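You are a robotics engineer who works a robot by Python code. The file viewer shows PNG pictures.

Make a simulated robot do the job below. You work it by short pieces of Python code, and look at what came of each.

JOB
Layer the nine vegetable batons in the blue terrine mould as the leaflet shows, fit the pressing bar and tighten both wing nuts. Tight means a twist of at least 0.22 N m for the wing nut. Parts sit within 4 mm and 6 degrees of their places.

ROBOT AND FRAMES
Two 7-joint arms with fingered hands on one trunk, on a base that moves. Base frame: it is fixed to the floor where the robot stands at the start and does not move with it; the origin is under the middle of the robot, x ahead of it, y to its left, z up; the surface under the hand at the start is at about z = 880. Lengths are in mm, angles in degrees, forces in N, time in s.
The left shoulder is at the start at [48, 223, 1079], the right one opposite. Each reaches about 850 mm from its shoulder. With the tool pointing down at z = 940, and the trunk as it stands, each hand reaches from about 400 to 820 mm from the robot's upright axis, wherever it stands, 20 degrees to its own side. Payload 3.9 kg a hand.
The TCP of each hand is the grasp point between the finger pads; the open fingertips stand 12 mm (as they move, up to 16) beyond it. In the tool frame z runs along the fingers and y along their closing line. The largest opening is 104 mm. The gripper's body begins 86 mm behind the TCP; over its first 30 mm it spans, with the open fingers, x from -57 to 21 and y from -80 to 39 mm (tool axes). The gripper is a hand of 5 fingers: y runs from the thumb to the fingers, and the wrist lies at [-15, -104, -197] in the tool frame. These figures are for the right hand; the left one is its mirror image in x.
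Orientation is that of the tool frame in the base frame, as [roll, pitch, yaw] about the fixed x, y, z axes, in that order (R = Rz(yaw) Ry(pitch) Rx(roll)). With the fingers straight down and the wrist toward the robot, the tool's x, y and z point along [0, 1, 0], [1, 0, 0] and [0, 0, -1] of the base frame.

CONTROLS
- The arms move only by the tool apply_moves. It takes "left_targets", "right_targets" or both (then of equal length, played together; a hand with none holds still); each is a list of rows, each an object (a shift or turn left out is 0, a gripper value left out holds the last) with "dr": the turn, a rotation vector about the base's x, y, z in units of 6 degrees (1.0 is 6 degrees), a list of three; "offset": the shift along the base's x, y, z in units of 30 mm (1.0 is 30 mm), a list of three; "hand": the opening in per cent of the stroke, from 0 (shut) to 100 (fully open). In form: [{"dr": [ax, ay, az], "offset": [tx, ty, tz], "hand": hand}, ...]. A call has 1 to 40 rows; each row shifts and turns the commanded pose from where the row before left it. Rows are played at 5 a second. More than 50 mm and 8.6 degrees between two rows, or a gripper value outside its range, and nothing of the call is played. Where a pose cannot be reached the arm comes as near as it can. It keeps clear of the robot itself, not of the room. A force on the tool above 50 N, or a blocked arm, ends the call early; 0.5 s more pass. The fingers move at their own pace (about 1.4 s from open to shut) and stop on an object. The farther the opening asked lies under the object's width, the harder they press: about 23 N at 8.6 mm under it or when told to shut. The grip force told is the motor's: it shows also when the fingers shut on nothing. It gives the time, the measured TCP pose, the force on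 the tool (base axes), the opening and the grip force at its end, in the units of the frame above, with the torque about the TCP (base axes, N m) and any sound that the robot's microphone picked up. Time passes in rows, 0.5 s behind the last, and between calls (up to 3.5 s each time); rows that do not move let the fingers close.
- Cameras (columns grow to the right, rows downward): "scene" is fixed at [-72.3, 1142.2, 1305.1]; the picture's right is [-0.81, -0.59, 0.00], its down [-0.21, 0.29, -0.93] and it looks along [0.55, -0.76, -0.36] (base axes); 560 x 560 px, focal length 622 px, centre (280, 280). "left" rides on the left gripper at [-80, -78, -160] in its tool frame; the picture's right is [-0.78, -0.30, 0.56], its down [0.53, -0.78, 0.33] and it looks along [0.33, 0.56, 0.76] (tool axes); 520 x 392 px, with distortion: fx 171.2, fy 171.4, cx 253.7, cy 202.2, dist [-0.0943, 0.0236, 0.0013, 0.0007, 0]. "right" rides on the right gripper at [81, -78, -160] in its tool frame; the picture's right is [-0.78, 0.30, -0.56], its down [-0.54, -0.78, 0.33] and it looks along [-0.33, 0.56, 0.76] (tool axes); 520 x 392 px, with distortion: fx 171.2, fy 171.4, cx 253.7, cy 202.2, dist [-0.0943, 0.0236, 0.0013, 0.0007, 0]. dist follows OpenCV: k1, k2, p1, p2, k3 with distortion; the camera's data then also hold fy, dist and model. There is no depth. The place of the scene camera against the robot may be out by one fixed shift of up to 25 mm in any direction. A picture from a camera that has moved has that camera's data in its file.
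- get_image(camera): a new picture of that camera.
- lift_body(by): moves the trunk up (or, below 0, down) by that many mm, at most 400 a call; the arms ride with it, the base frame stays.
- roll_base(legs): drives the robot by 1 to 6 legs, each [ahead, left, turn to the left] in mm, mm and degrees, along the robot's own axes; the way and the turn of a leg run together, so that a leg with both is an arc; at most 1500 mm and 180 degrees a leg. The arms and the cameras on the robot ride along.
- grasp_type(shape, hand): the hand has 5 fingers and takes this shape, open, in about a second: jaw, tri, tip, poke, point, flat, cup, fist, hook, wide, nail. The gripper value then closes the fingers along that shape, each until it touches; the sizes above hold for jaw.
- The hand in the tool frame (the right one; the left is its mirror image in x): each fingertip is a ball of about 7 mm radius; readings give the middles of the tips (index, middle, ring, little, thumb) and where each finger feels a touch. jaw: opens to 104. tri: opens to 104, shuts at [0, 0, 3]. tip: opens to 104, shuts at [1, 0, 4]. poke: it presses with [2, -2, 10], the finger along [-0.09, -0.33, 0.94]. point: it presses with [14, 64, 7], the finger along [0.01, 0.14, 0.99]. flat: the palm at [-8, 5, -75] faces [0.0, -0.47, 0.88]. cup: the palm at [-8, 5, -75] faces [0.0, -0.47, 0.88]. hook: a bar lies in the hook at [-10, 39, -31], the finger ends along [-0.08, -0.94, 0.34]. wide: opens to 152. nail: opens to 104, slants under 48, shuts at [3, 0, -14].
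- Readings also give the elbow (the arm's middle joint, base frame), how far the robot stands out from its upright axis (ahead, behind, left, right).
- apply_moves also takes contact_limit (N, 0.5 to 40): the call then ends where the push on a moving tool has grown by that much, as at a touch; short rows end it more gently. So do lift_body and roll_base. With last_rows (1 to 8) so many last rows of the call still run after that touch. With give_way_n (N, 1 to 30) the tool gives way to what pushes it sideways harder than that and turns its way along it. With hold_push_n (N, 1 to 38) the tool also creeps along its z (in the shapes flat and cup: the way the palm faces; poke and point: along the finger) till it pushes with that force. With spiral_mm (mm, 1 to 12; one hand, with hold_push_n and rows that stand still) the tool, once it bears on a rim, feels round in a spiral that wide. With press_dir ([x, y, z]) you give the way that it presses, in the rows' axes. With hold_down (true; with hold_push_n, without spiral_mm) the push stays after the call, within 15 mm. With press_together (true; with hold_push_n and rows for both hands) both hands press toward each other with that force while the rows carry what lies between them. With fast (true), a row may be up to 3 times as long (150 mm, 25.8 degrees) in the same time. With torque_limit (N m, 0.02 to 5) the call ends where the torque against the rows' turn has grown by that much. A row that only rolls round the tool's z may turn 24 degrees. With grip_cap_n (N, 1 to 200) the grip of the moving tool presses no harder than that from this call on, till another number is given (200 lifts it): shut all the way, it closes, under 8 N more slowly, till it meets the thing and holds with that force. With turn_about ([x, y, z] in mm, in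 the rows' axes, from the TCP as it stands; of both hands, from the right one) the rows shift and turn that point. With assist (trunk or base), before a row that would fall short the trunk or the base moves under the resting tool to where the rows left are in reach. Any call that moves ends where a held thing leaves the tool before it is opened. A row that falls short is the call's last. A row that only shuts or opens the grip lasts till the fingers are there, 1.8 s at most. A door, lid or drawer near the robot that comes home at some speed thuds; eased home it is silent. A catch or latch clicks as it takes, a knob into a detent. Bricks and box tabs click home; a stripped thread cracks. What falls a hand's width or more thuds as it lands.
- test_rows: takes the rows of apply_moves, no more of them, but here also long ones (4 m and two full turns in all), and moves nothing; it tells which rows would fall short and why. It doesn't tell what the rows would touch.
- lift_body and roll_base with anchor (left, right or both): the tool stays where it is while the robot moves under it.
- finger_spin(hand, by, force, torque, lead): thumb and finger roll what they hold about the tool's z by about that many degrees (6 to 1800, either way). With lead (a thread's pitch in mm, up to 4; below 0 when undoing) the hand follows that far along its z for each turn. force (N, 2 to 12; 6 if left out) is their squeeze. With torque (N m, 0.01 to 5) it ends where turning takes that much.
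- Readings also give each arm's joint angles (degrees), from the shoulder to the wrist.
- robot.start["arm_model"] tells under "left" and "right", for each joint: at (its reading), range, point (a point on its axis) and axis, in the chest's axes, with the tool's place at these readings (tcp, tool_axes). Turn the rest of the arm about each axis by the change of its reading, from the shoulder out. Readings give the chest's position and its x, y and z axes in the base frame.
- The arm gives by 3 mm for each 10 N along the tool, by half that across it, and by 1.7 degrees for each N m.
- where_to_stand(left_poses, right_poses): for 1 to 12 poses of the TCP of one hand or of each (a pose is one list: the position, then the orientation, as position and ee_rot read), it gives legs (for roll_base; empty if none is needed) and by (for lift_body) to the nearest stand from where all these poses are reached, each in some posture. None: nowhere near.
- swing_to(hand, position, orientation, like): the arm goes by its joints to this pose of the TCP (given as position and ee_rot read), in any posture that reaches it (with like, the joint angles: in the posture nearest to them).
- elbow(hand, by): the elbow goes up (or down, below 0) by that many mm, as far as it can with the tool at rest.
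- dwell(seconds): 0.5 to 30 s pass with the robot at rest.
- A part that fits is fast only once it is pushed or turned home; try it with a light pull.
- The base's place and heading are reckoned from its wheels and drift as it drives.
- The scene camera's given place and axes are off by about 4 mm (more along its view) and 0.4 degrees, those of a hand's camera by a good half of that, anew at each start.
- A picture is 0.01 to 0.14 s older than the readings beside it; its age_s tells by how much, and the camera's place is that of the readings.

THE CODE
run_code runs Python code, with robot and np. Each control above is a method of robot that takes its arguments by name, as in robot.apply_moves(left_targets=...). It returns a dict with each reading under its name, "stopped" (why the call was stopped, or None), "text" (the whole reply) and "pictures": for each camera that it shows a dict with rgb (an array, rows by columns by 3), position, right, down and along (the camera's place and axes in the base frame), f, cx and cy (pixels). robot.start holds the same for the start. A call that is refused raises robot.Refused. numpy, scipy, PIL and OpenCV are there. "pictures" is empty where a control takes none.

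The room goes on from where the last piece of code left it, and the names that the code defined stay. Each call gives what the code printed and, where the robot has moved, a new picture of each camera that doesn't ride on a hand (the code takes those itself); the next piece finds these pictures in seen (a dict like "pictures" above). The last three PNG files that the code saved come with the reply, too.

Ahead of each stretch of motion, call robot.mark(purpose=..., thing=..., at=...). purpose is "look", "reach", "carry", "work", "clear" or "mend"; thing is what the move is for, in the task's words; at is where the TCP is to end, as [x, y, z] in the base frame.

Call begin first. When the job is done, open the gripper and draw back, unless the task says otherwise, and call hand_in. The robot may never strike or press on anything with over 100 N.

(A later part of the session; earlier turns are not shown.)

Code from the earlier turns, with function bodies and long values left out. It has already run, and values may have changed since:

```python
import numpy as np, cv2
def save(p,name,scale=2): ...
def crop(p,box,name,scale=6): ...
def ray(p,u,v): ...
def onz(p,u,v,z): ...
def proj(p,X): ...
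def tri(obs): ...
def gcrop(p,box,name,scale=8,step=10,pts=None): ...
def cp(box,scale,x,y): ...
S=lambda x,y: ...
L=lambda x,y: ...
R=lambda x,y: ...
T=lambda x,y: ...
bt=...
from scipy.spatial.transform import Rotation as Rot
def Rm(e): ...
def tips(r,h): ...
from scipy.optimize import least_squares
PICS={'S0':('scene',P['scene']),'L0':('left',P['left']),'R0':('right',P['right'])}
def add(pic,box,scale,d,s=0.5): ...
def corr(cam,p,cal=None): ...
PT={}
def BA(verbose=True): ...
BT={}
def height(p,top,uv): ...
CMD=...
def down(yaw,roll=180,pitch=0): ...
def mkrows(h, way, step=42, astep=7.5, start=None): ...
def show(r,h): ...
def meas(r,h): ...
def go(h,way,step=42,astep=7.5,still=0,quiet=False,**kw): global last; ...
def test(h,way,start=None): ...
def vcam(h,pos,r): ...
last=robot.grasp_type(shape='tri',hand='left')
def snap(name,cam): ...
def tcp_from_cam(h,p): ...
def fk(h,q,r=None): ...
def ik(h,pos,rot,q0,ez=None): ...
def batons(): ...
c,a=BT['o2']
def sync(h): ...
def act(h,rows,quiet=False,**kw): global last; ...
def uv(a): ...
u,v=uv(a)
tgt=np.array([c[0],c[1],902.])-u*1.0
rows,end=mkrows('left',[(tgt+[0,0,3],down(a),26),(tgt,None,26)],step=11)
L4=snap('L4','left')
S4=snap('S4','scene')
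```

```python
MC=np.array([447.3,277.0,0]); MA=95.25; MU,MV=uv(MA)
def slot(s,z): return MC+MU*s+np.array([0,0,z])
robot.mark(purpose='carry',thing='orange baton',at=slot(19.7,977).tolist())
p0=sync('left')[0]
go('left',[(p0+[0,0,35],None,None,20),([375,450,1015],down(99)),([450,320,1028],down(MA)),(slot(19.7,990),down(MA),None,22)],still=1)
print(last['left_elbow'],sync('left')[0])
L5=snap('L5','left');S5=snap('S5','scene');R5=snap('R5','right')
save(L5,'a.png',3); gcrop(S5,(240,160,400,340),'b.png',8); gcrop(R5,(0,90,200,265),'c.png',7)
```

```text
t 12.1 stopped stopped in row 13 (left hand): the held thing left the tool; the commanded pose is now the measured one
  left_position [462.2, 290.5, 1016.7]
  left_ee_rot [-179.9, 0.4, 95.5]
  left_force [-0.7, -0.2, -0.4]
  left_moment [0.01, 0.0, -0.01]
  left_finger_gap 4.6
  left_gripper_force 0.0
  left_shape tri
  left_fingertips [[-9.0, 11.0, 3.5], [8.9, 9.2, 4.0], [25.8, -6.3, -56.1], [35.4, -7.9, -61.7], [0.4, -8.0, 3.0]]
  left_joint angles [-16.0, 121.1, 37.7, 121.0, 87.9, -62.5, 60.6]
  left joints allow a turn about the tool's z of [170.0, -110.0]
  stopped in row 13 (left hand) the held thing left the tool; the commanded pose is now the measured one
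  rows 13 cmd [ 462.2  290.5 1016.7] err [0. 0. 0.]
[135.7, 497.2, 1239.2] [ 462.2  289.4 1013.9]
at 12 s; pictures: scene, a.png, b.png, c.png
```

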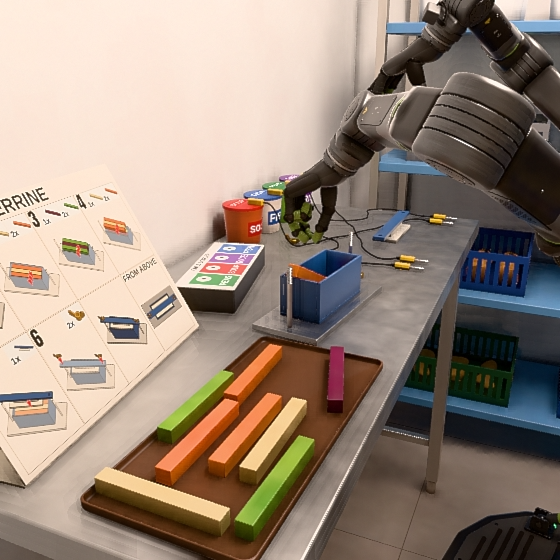

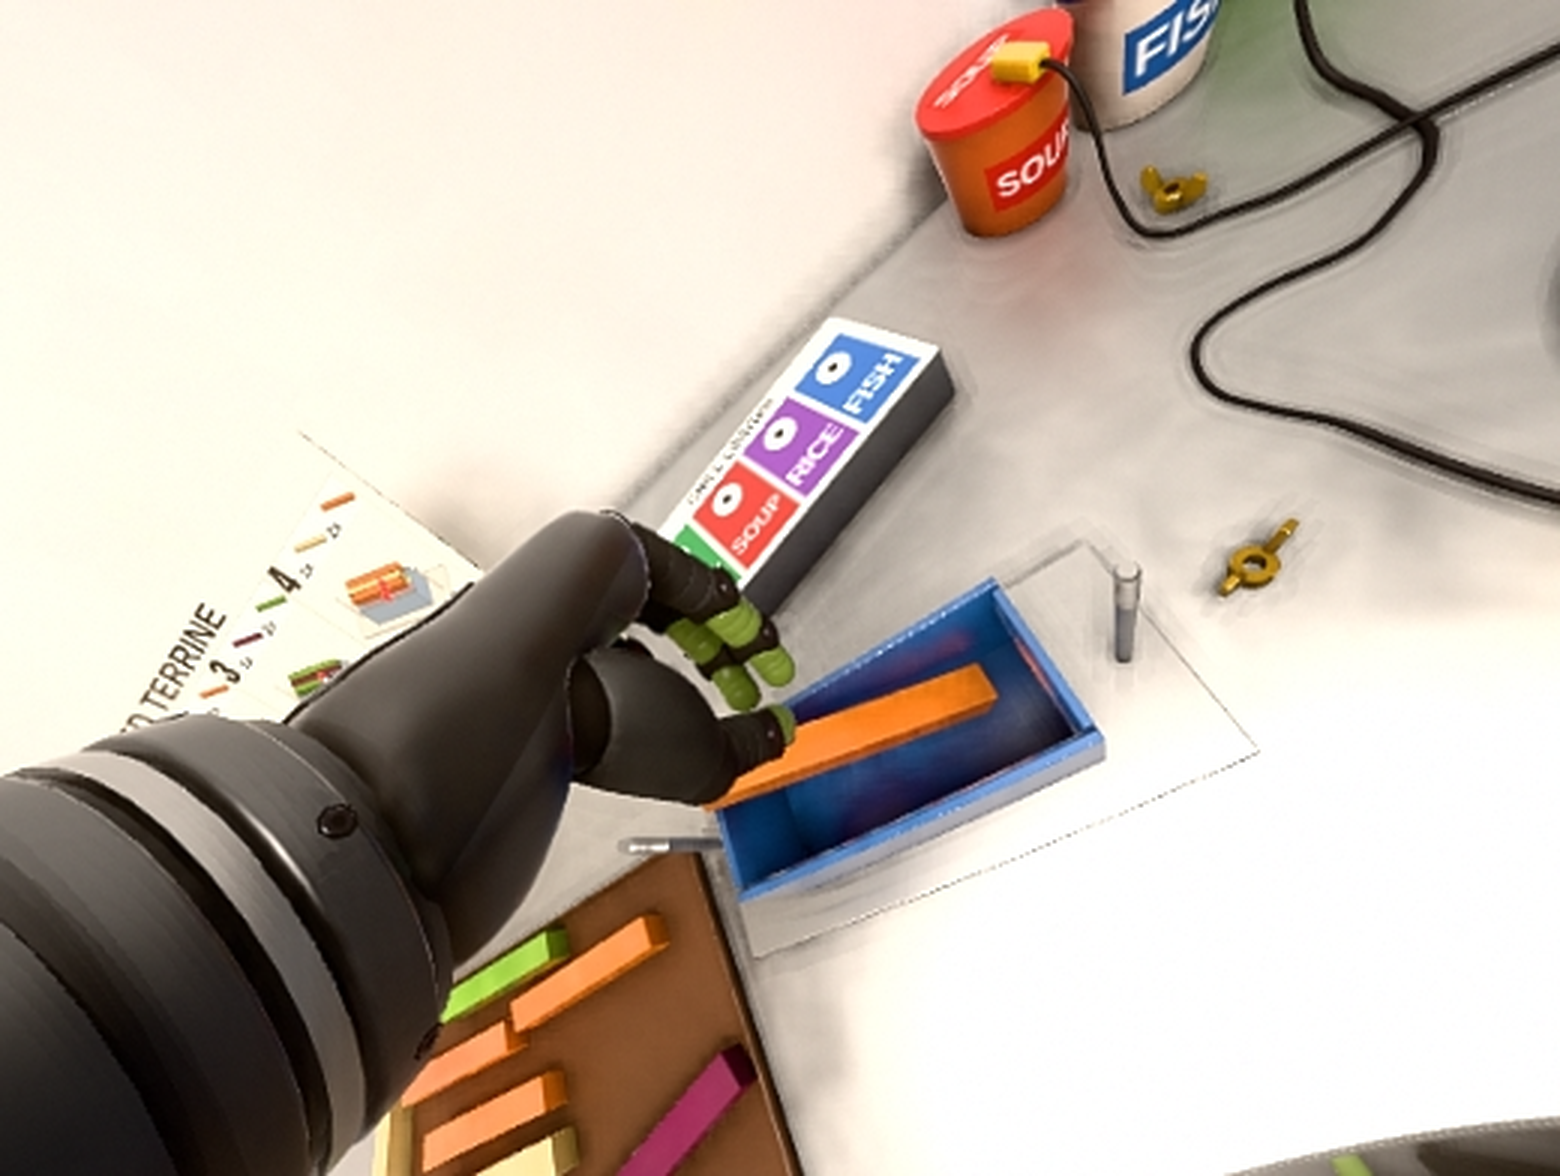

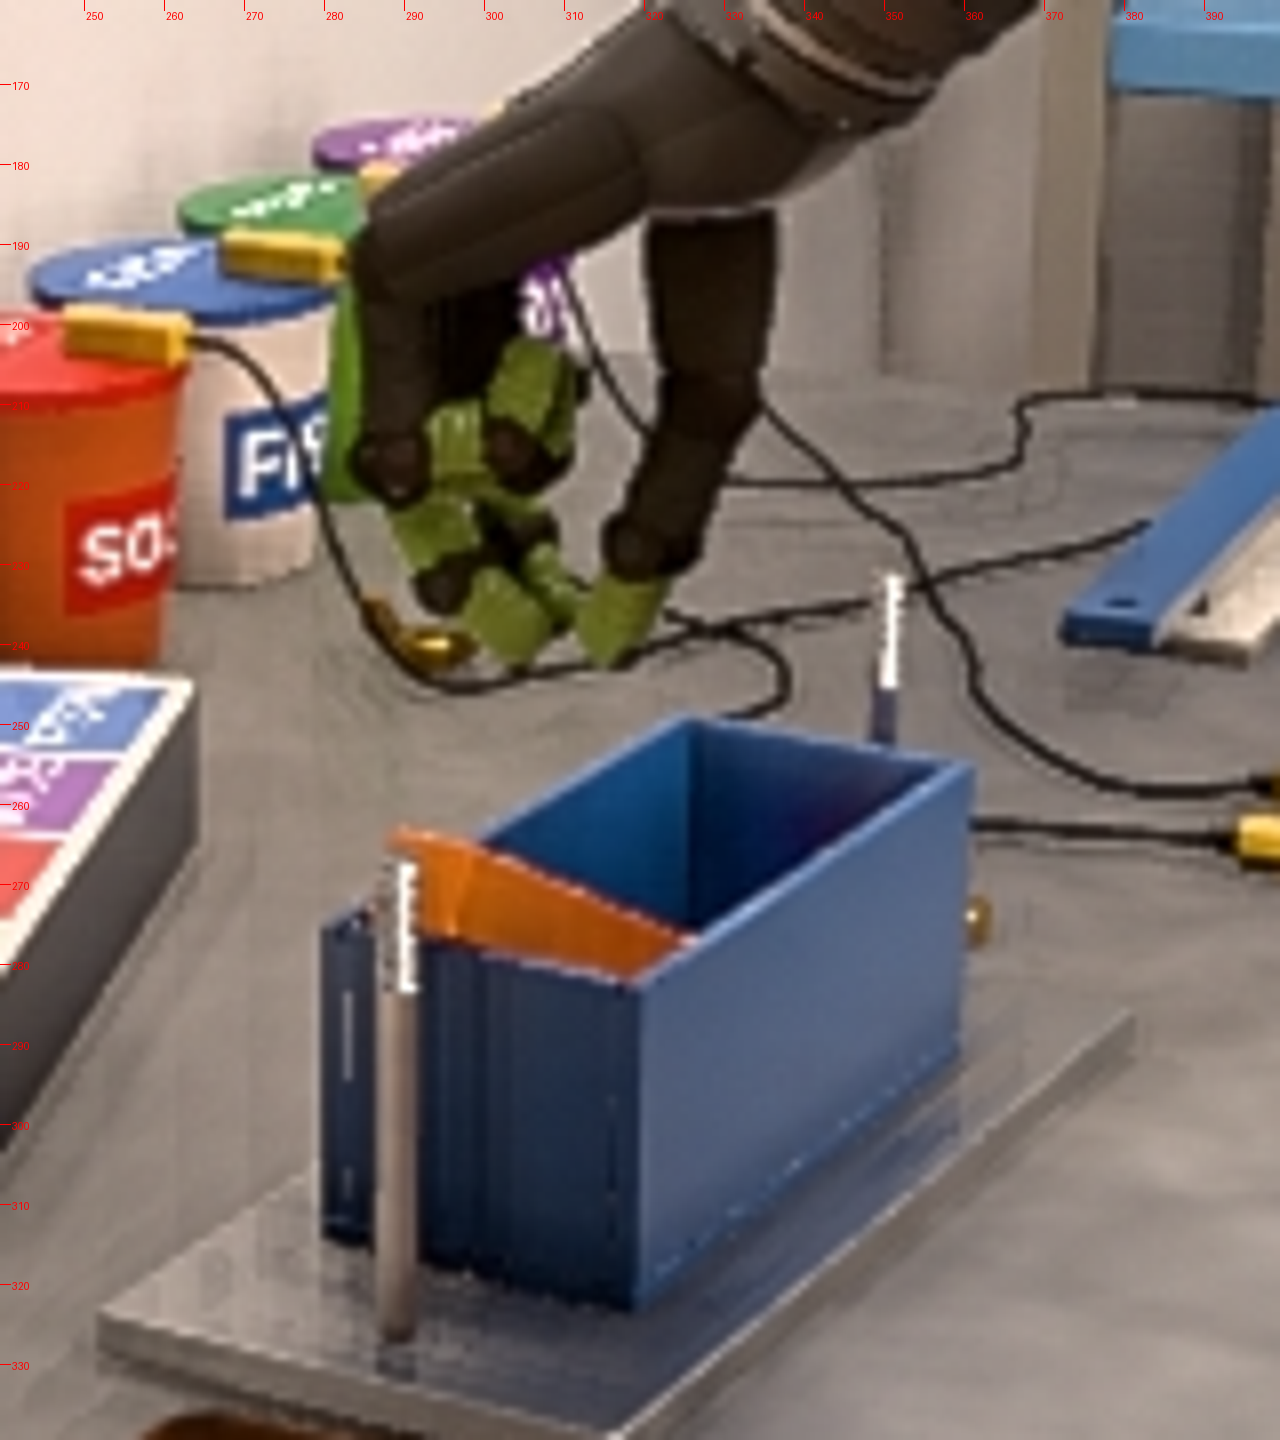

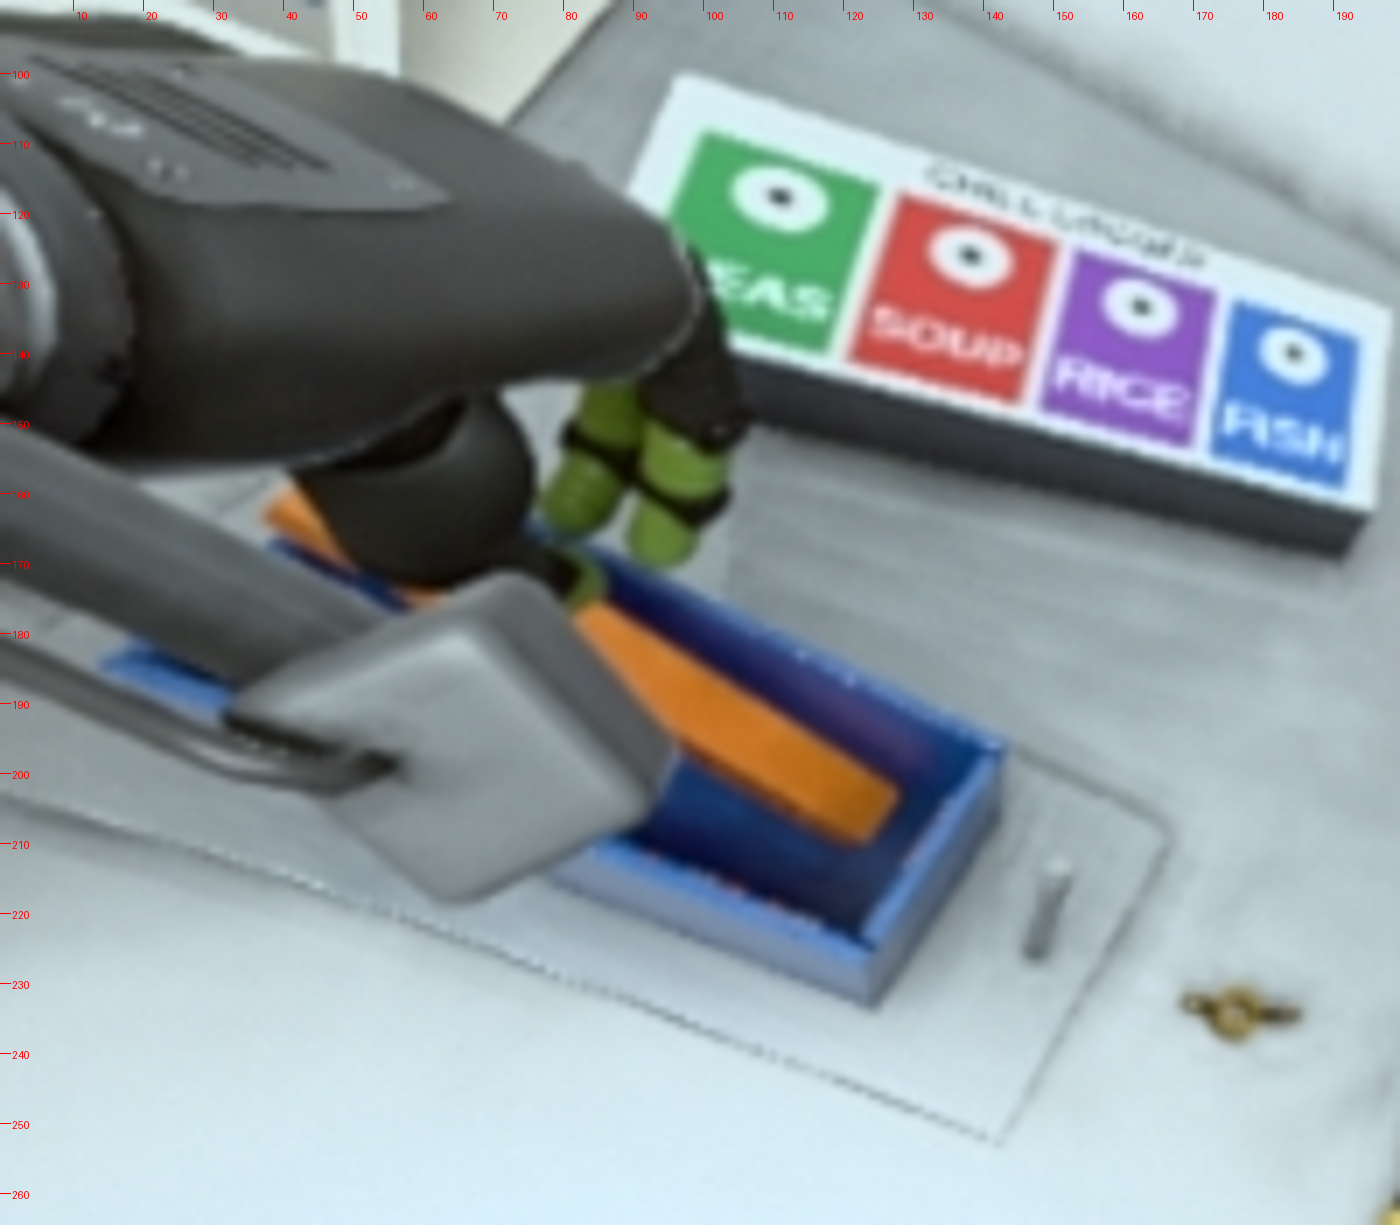

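```python
print(last['text'])
gcrop(L5,(195,170,445,330),'a.png',7,pts=np.array([PT[k] for k in PT]))
gcrop(S5,(275,245,365,300),'b.png',18)
gcrop(L5,(300,0,520,220),'c.png',7,pts=np.array([PT[k] for k in PT]))
```

```text
time: 12.1
left_position: [462.2, 290.5, 1016.7]
left_ee_rot: [-179.9, 0.4, 95.5]
left_force: [-0.7, -0.2, -0.4]
left_moment: [0.01, 0.0, -0.01]
left_finger_gap: 4.6
left_gripper_force: 0.0
left_shape: tri
left_fingertips: [[-9.0, 11.0, 3.5], [8.9, 9.2, 4.0], [25.8, -6.3, -56.1], [35.4, -7.9, -61.7], [0.4, -8.0, 3.0]]
left_joint angles: [-16.0, 121.1, 37.7, 121.0, 87.9, -62.5, 60.6]
left_elbow: [135.7, 497.2, 1239.2]
right_position: [434.0, 44.2, 1195.7]
right_ee_rot: [-179.9, 0.1, 90.0]
right_force: [0.6, 0.1, -0.1]
right_moment: [-0.01, -0.04, 0.0]
right_finger_gap: 103.4
right_gripper_force: 0.0
right_shape: jaw
right_fingertips: [[5.6, 58.2, 2.7], [-11.0, 58.9, 4.7], [-28.3, 59.3, 0.1], [-43.2, 57.4, -19.3], [-0.5, -58.7, 1.3]]
right_joint angles: [135.2, 8.6, -75.8, 85.3, -90.5, 104.3, -103.4]
right_elbow: [304.6, -251.7, 1281.6]
left joints allow a turn about the tool's z of: [170.0, -110.0]
trunk travel left (down, up): [-200.0, 192.0]
robot x, y, heading: [-3.8, 1.6, 0.0]
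stands out: [512.0, 415.0, 579.0, 317.0]
chest position: [9.2, 2.5, 1082.2]
chest axes: [[0.9913, -0.0003, -0.1317], [0.0, 1.0, -0.0022], [0.1317, 0.0022, 0.9913]]
stopped in row 13 (left hand): the held thing left the tool; the commanded pose is now the measured one
at 12 s; pictures: a.png, b.png, c.png
```

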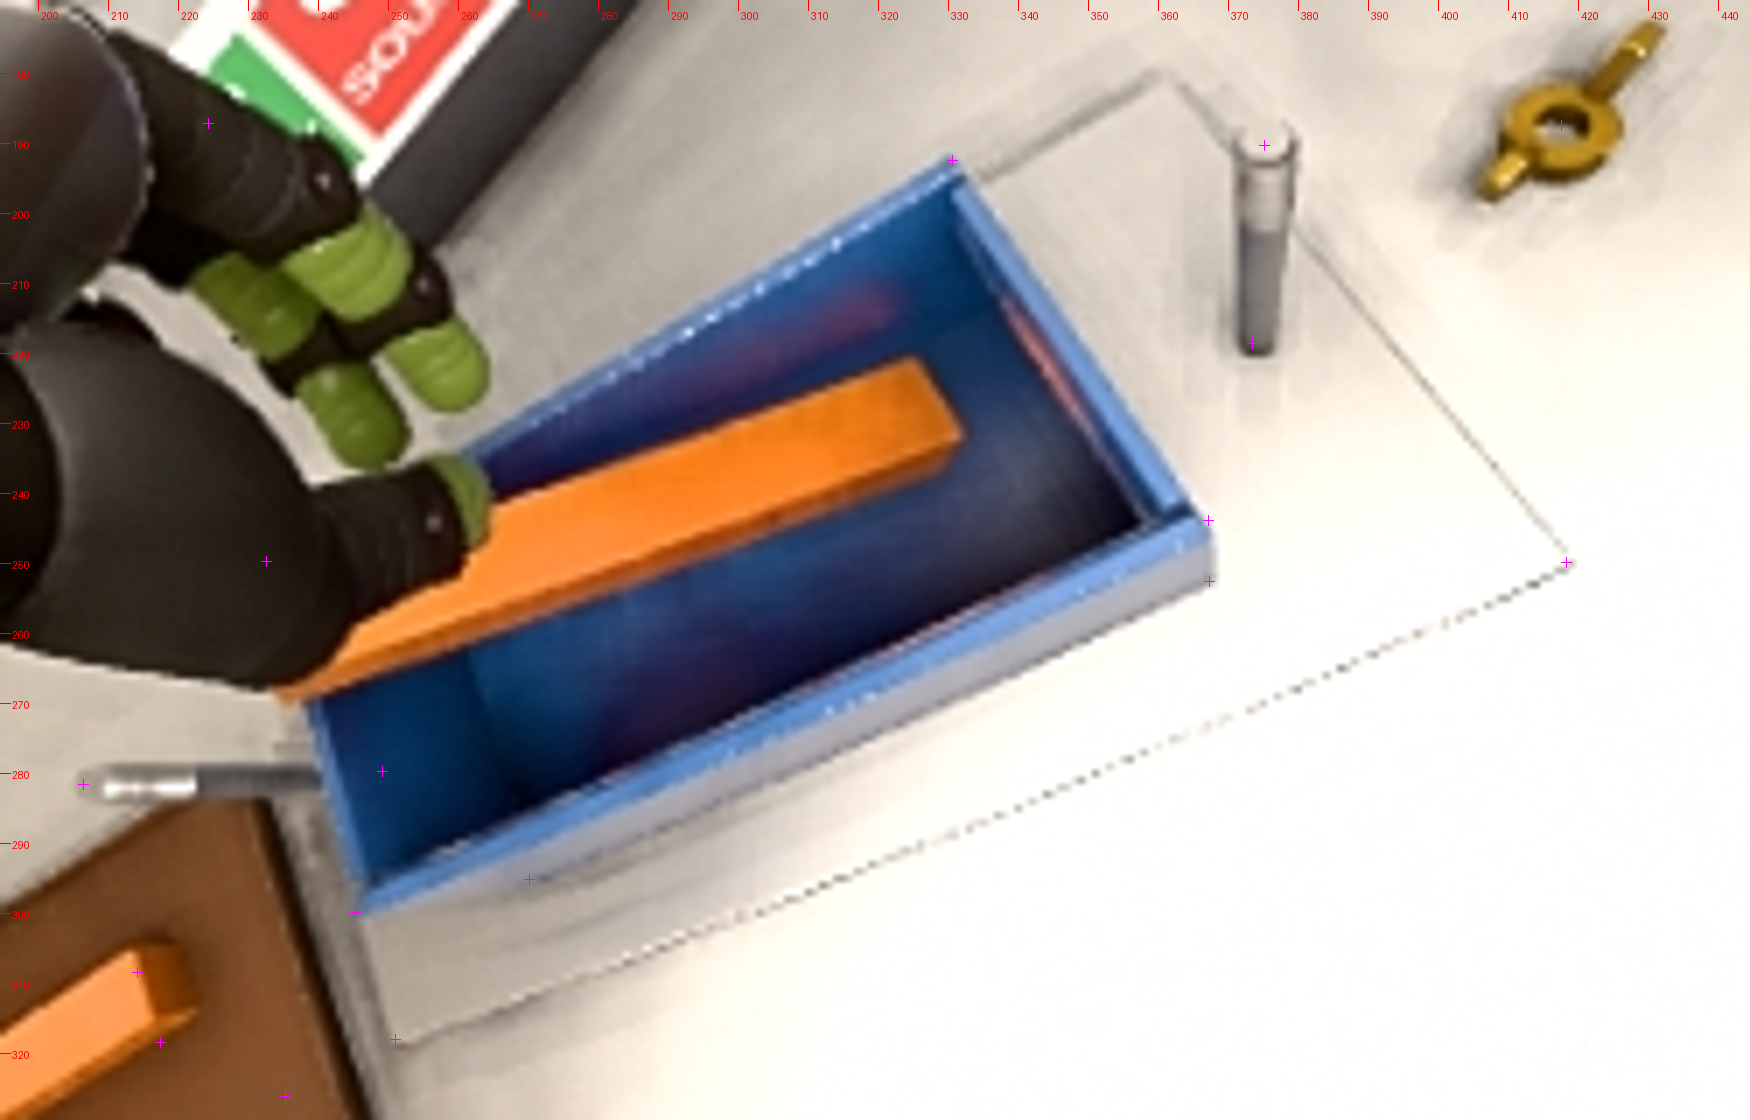

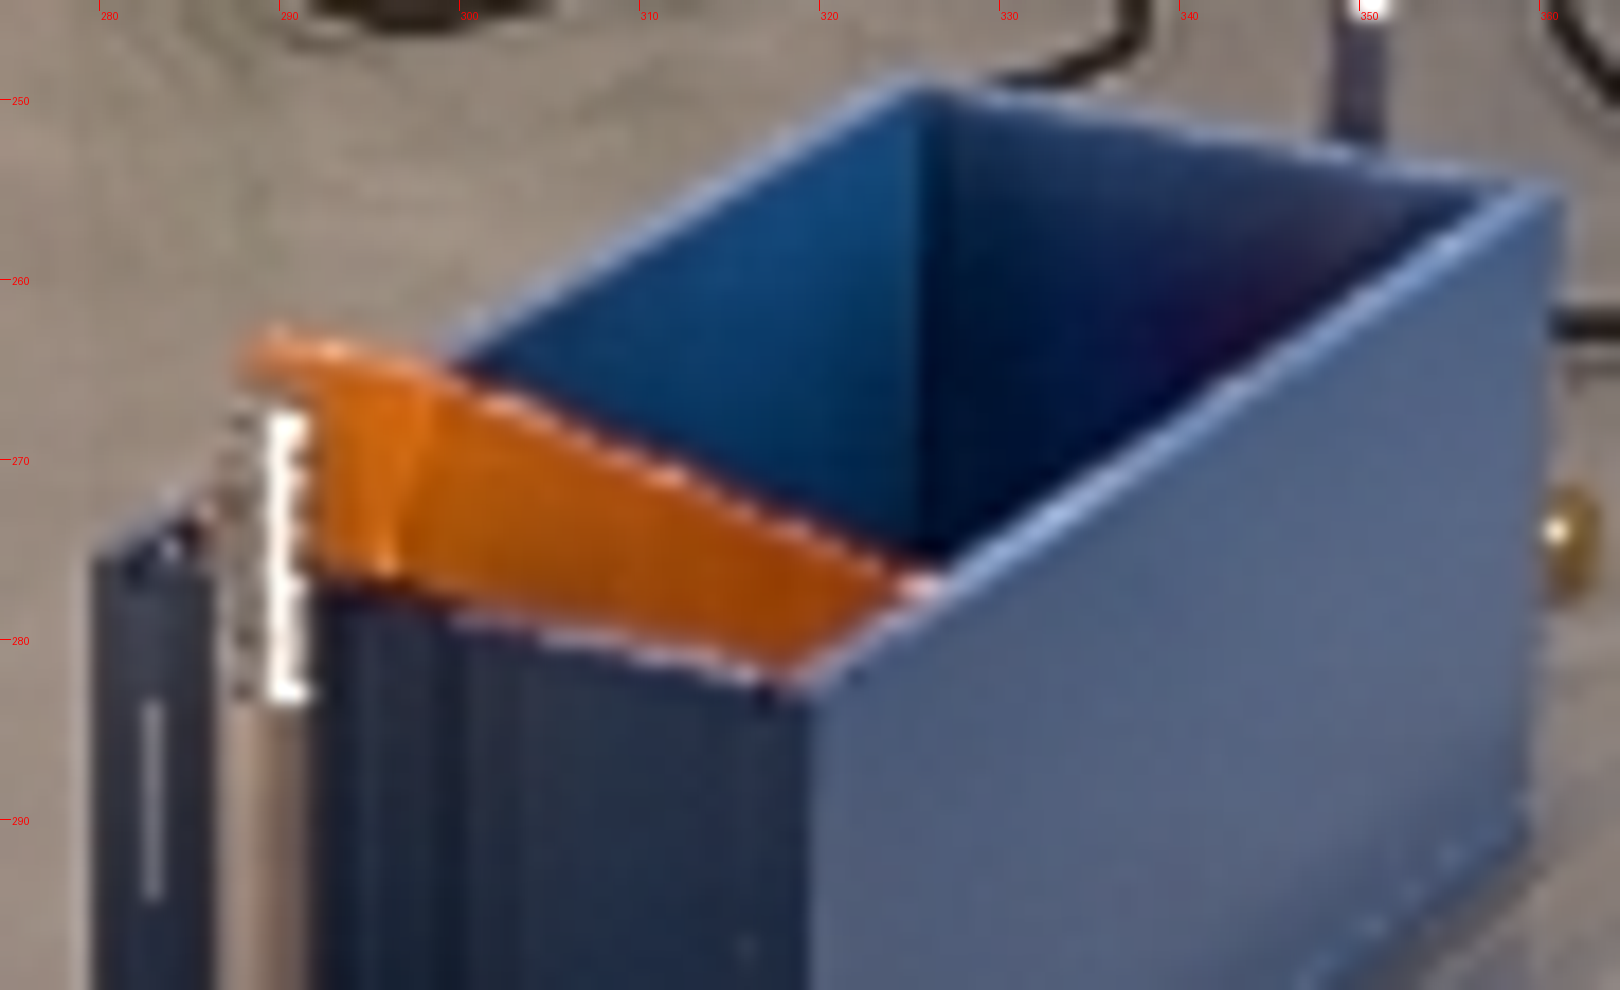

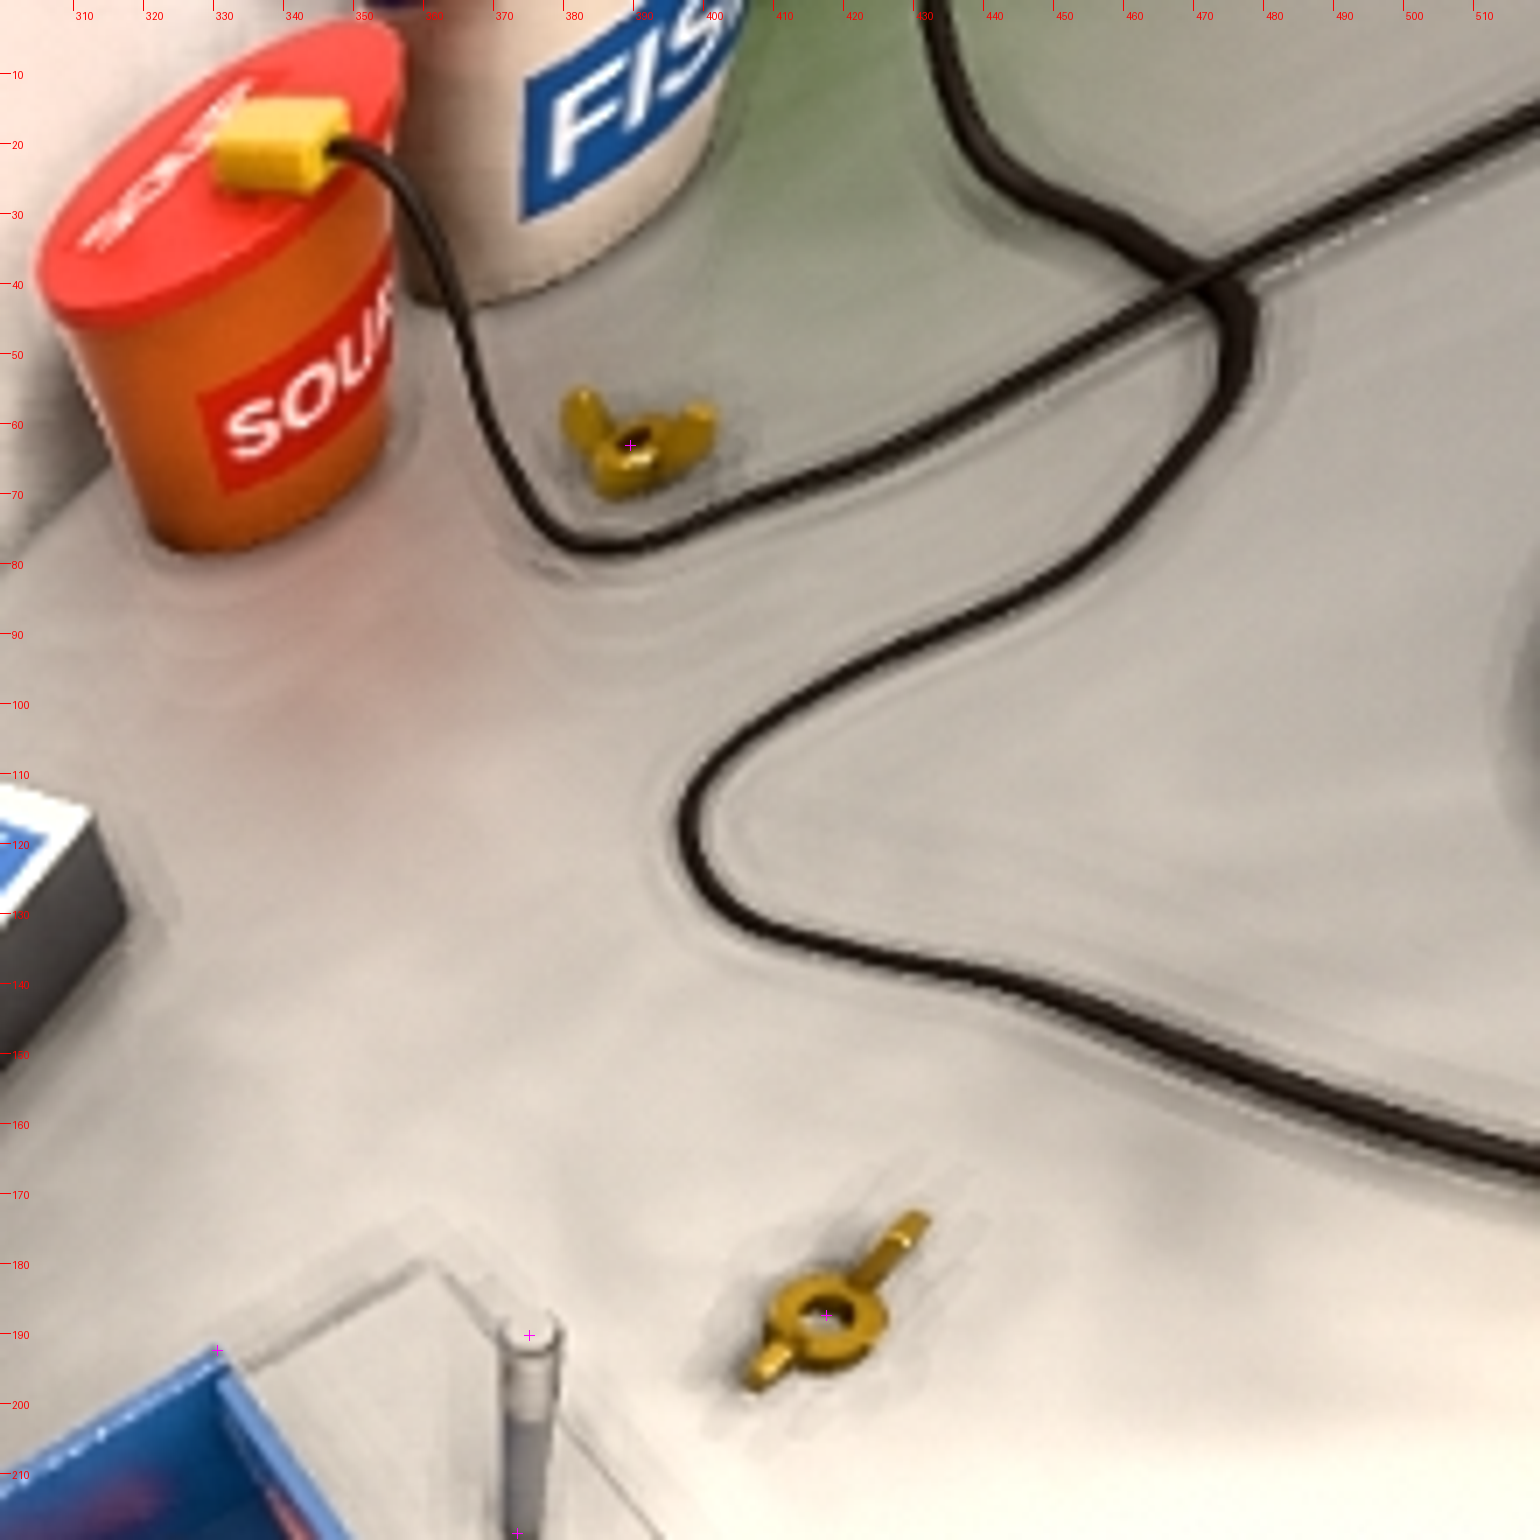

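```python
add('L5',(195,170),7,{'+-':(952,153),'--':(1213,531),'-+':(357,912),'stud-':(1265,141),'stud+':(90,783),'p--':(1571,567),'p-+':(398,1047),'nutA':(1561,124),'b--':(1214,582)},0.45)
add('L5',(300,0),7,{'nutB':(634,441)},0.45)
add('L5',(0,0),3,{'fish':(833,368),'rice':(779,433),'soup':(727,499)},0.4)
BA(False)
for k in ['++','+-','-+','--','stud+','stud-','sb+','sb-','nutA','nutB','h+','h-','p--','p-+']: print(k,PT[k])
def m2(X): X=np.array(X); return np.array([(X-MC)@MU,(X-MC)@MV,X[2]])
L5=corr(*PICS['L5']);S5=corr(*PICS['S5']);R5=corr(*PICS['R5'])
for q in [(951,188),(1150,520),(366,884),(952,153),(1213,531),(357,912)]: print(m2(onz(L5,*cp((195,170),7,*q),963.7)))
for z in (894,896,898): print('floor',m2(onz(L5,*cp((195,170),7,1005,300),z)),m2(onz(L5,*cp((195,170),7,470,680),z)))
DIM=np.array([19.2,150,18.8])
def corners(x): 
    return {(i,j,k):x[:3]+Rot.from_rotvec(x[3:]).apply(DIM/2*[i,j,k]) for i in(-1,1) for j in(-1,1) for k in(-1,1)}
def fitbox(x0,pts,edges=(),prior=None):
    def f(x):
        C=corners(x); r=[]
        for p,key,q in pts: r+=list(proj(p,C[key])[0]-q)
        for p,k1,k2,q in edges:
            l=proj(p,np.linspace(C[k1],C[k2],60)); i=min(np.argmin(np.linalg.norm(l-q,axis=1)),58); d=l[i+1]-l[i]; d/=np.linalg.norm(d); e=np.array(q)-l[i]; r.append(d[0]*e[1]-d[1]*e[0])
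        if prior is not None: r+=list((x-x0)/prior*0.5)
        return np.array(r)
    s=least_squares(f,x0); print('res',np.round(s.fun,1)); return s.x
l=lambda x,y:cp((195,170),7,x,y); s_=lambda x,y:cp((275,245),18,x,y); r_=lambda x,y:cp((0,90),7,x,y)
x=fitbox(np.array([460,290,940,.45,0,.1]),[(L5,(1,-1,1),l(915,356)),(L5,(-1,-1,1),l(965,434)),(L5,(-1,-1,-1),l(942,468)),(L5,(-1,1,-1),l(285,705)),(S5,(-1,1,1),s_(440,372)),(S5,(-1,1,-1),s_(390,575)),(S5,(1,1,1),s_(250,340)),(R5,(1,-1,1),r_(899,797))],
 [(S5,(-1,1,1),(-1,-1,1),s_(940,585)),(L5,(1,1,1),(1,-1,1),l(500,502)),(L5,(-1,1,1),(-1,-1,1),l(400,648))])
print(m2(x[:3]),Rot.from_rotvec(x[3:]).as_euler('yxz',degrees=True))
for k,v in corners(x).items(): print(k,m2(v))
XB=x
```

```text
rms 0.4114481303806749 {'scene': [-13.27, 6.16, 14.55, 0.22, 0.4, -0.04], 'left': [0.59, 0.01, 0.09, -0.12, 0.4, 0.04], 'right': [-0.44, -0.47, 1.1, -0.14, 0.06, 0.15]}
++ [476.4 362.4 963. ]
+- [491.5 197.4 963.4]
-+ [402.9 355.8 963.7]
-- [417.7 190.8 963.9]
stud+ [437.  391.7 995.4]
stud- [457.8 161.5 994.2]
sb+ [437.2 391.5 891.5]
sb- [456.7 161.8 889.8]
nutA [471.9  93.1 891.1]
nutB [711.6 -20.4 889.1]
h+ [ 533.5 -116.1  908.3]
h- [ 581.1 -341.4  908.7]
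p-- [398.9 137.3 890.4]
p-+ [374.9 404.9 890.9]
[ 31.4 -79.7 963.7]
[-32.4 -76.4 963.7]
[-32.7  79.1 963.7]
[ 37.1 -83.3 963.7]
[-37.7 -83.  963.7]
[-36.8  82.9 963.7]
floor [ 31.7 -78.9 894. ] [ 11.6  80.3 894. ]
floor [ 31.  -78.9 896. ] [ 11.1  79.3 896. ]
floor [ 30.3 -78.8 898. ] [ 10.5  78.2 898. ]
res [ 0.5  0.   0.2  0.2  0.1  0.1 -0.3  0.3 -0.   0.2 -0.1  0.1  0.3 -0.2
  0.2 -1.4 -0.2 -0.6  0.8]
[ 13.9  13.7 941.8] [-0.8 27.3  5. ]
(-1, -1, -1) [  4.1 -48.5 899. ]
(-1, -1, 1) [  3.8 -57.2 915.7]
(-1, 1, -1) [  4.7  84.8 967.8]
(-1, 1, 1) [  4.4  76.1 984.5]
(1, -1, -1) [ 23.3 -48.8 899.2]
(1, -1, 1) [ 23.  -57.4 915.9]
(1, 1, -1) [ 23.9  84.6 968. ]
(1, 1, 1) [ 23.6  75.9 984.7]
at 12 s; pictures: none, as the robot has not moved
```

```python
def W(s,v,z): return MC+MU*s+MV*v+np.array([0,0,z])
def rotax(ax,deg): return Rot.from_rotvec(np.array(ax,float)*np.radians(deg))
RG=rotax(uv(MA+3)[0],15)*down(MA+3)
def tcp_for(G,R): return G-R.apply([0,0,3.9])
robot.mark(purpose='mend',thing='orange baton',at=tcp_for(W(3,65.3,968.4),RG).tolist())
sync('left')
go('left',[(W(12,52,1012),RG,31,20),(tcp_for(W(12,65.3,995),RG),RG,31,12)],still=2)
print(m2(sync('left')[0]),[m2(t) for t in tips(last,'left')])
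L6=snap('L6','left');S6=snap('S6','scene')
CB=np.array(list(corners(XB).values()))
gcrop(L6,(170,130,420,330),'a.png',6,pts=CB); gcrop(S6,(250,200,380,310),'b.png',10,pts=tips(last,'left'))
```

```text
t 14.3 stopped None
  left_position [454.1, 342.0, 999.7]
  left_ee_rot [-180.0, -15.1, 98.3]
  left_force [0.5, -0.2, 0.3]
  left_mean force [0.01, 0.32, -0.3]
  left_moment [0.01, -0.01, -0.03]
  left_finger_gap 32.6
  left_gripper_force 0.1
  left_shape tri
  left_fingertips [[-8.6, 23.1, 4.3], [9.3, 22.9, 3.7], [25.8, -6.3, -56.1], [35.4, -7.9, -61.7], [0.0, -24.2, 2.4]]
  left_joint angles [-14.2, 123.9, 31.7, 123.2, 79.2, -70.0, 60.5]
  left joints allow a turn about the tool's z of [170.0, -90.0]
  rows 7 cmd [453.4 342.1 998.8] err [ 0.7 -0.1  0.9]
[  11.5   65.3 1000. ] [array([ 36.2,  58.2, 993.3]), array([ 35.1,  75.3, 998.6]), array([   5.9,   74.1, 1060.6]), array([   3.9,   81.8, 1068.5]), array([-11.5,  63.4, 997.4])]
at 14 s; pictures: scene, a.png, b.png
```

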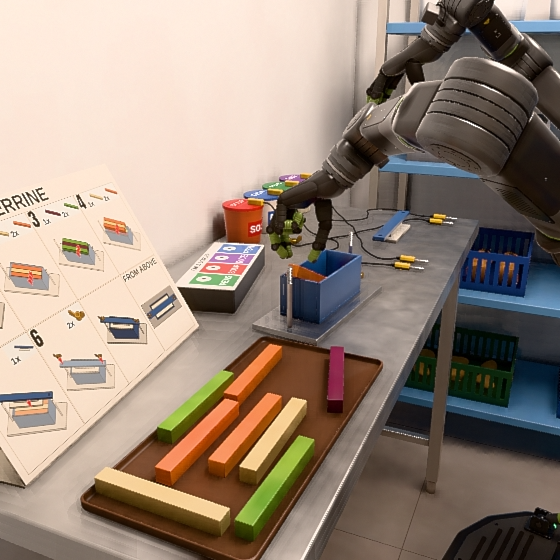

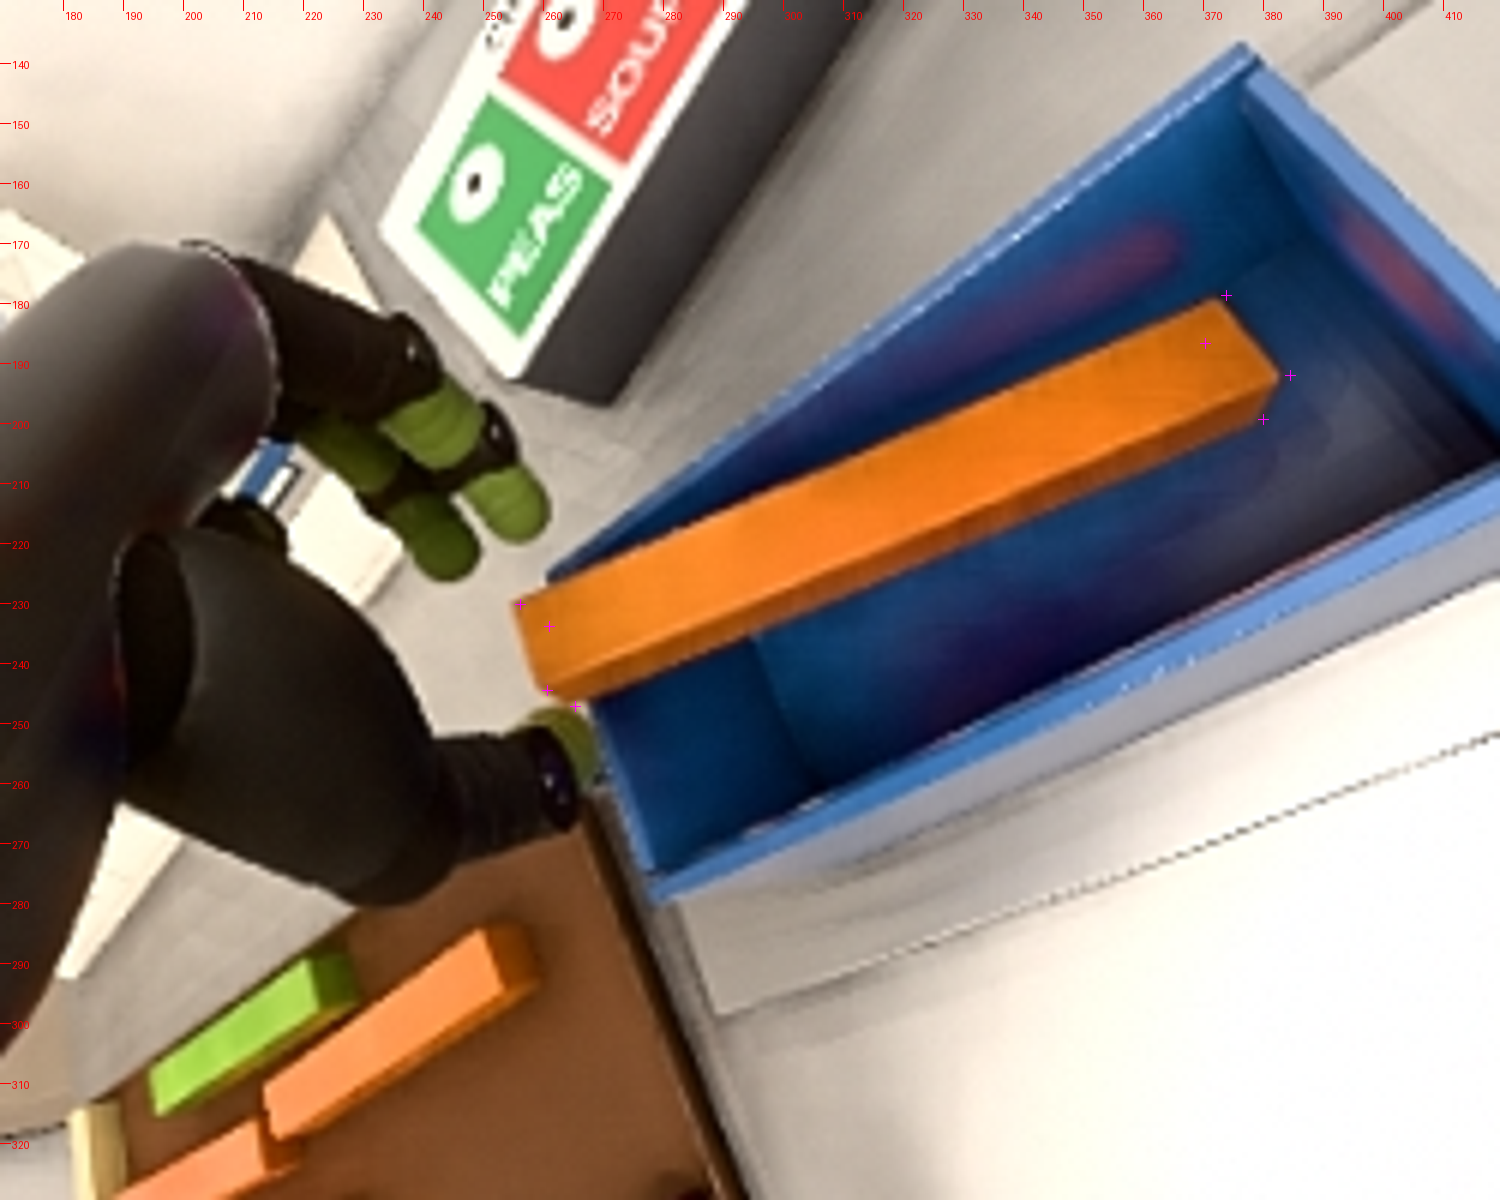

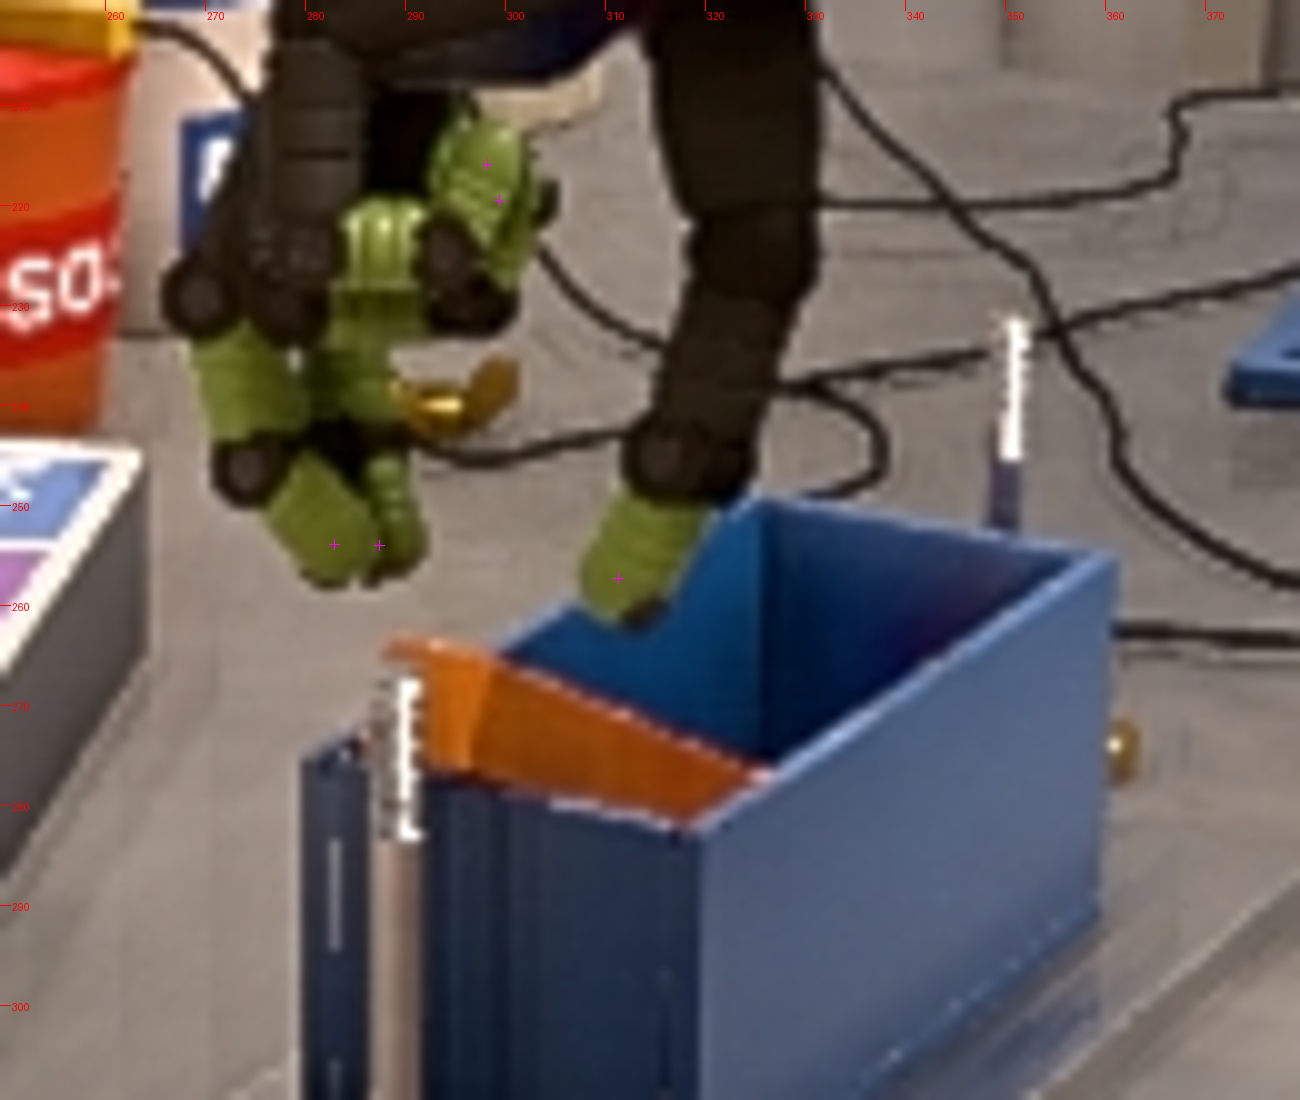

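```python
sync('left')
go('left',[(tcp_for(W(11.5,65.8,975),RG),RG,31,10),(tcp_for(W(3.5,65.8,974.3),RG),RG,27,5),(tcp_for(W(2.5,65.8,968.8),RG),RG,27,6)],still=1,contact_limit=4)
print(m2(sync('left')[0]),[m2(t) for t in tips(last,'left')])
L6=snap('L6','left');S6=snap('S6','scene')
gcrop(L6,(170,130,420,330),'a.png',6,pts=CB); gcrop(S6,(250,200,380,310),'b.png',10,pts=tips(last,'left'))
```

```text
t 16.5 stopped None
  left_position [445.1, 341.2, 973.0]
  left_ee_rot [179.9, -15.2, 98.4]
  left_force [-0.3, -0.4, 0.4]
  left_moment [-0.01, -0.02, -0.03]
  left_finger_gap 28.1
  left_gripper_force 0.1
  left_shape tri
  left_fingertips [[-9.0, 21.3, 3.5], [9.0, 20.9, 4.2], [24.9, -7.1, -54.1], [35.4, -7.9, -61.7], [1.1, -23.1, 3.6]]
  left_joint angles [-16.3, 121.9, 30.5, 127.0, 73.8, -69.9, 64.8]
  left joints allow a turn about the tool's z of [190.0, -100.0]
  rows 7 cmd [443.9 341.8 972.6] err [ 1.2 -0.6  0.4]
[  3.1  65.5 972.5] [array([ 25.4,  57.5, 967.3]), array([ 24. ,  75. , 971.3]), array([  -4. ,   73.6, 1031.7]), array([  -5.3,   81.7, 1041.8]), array([-19.5,  64.9, 969.8])]
at 17 s; pictures: scene, a.png, b.png
```

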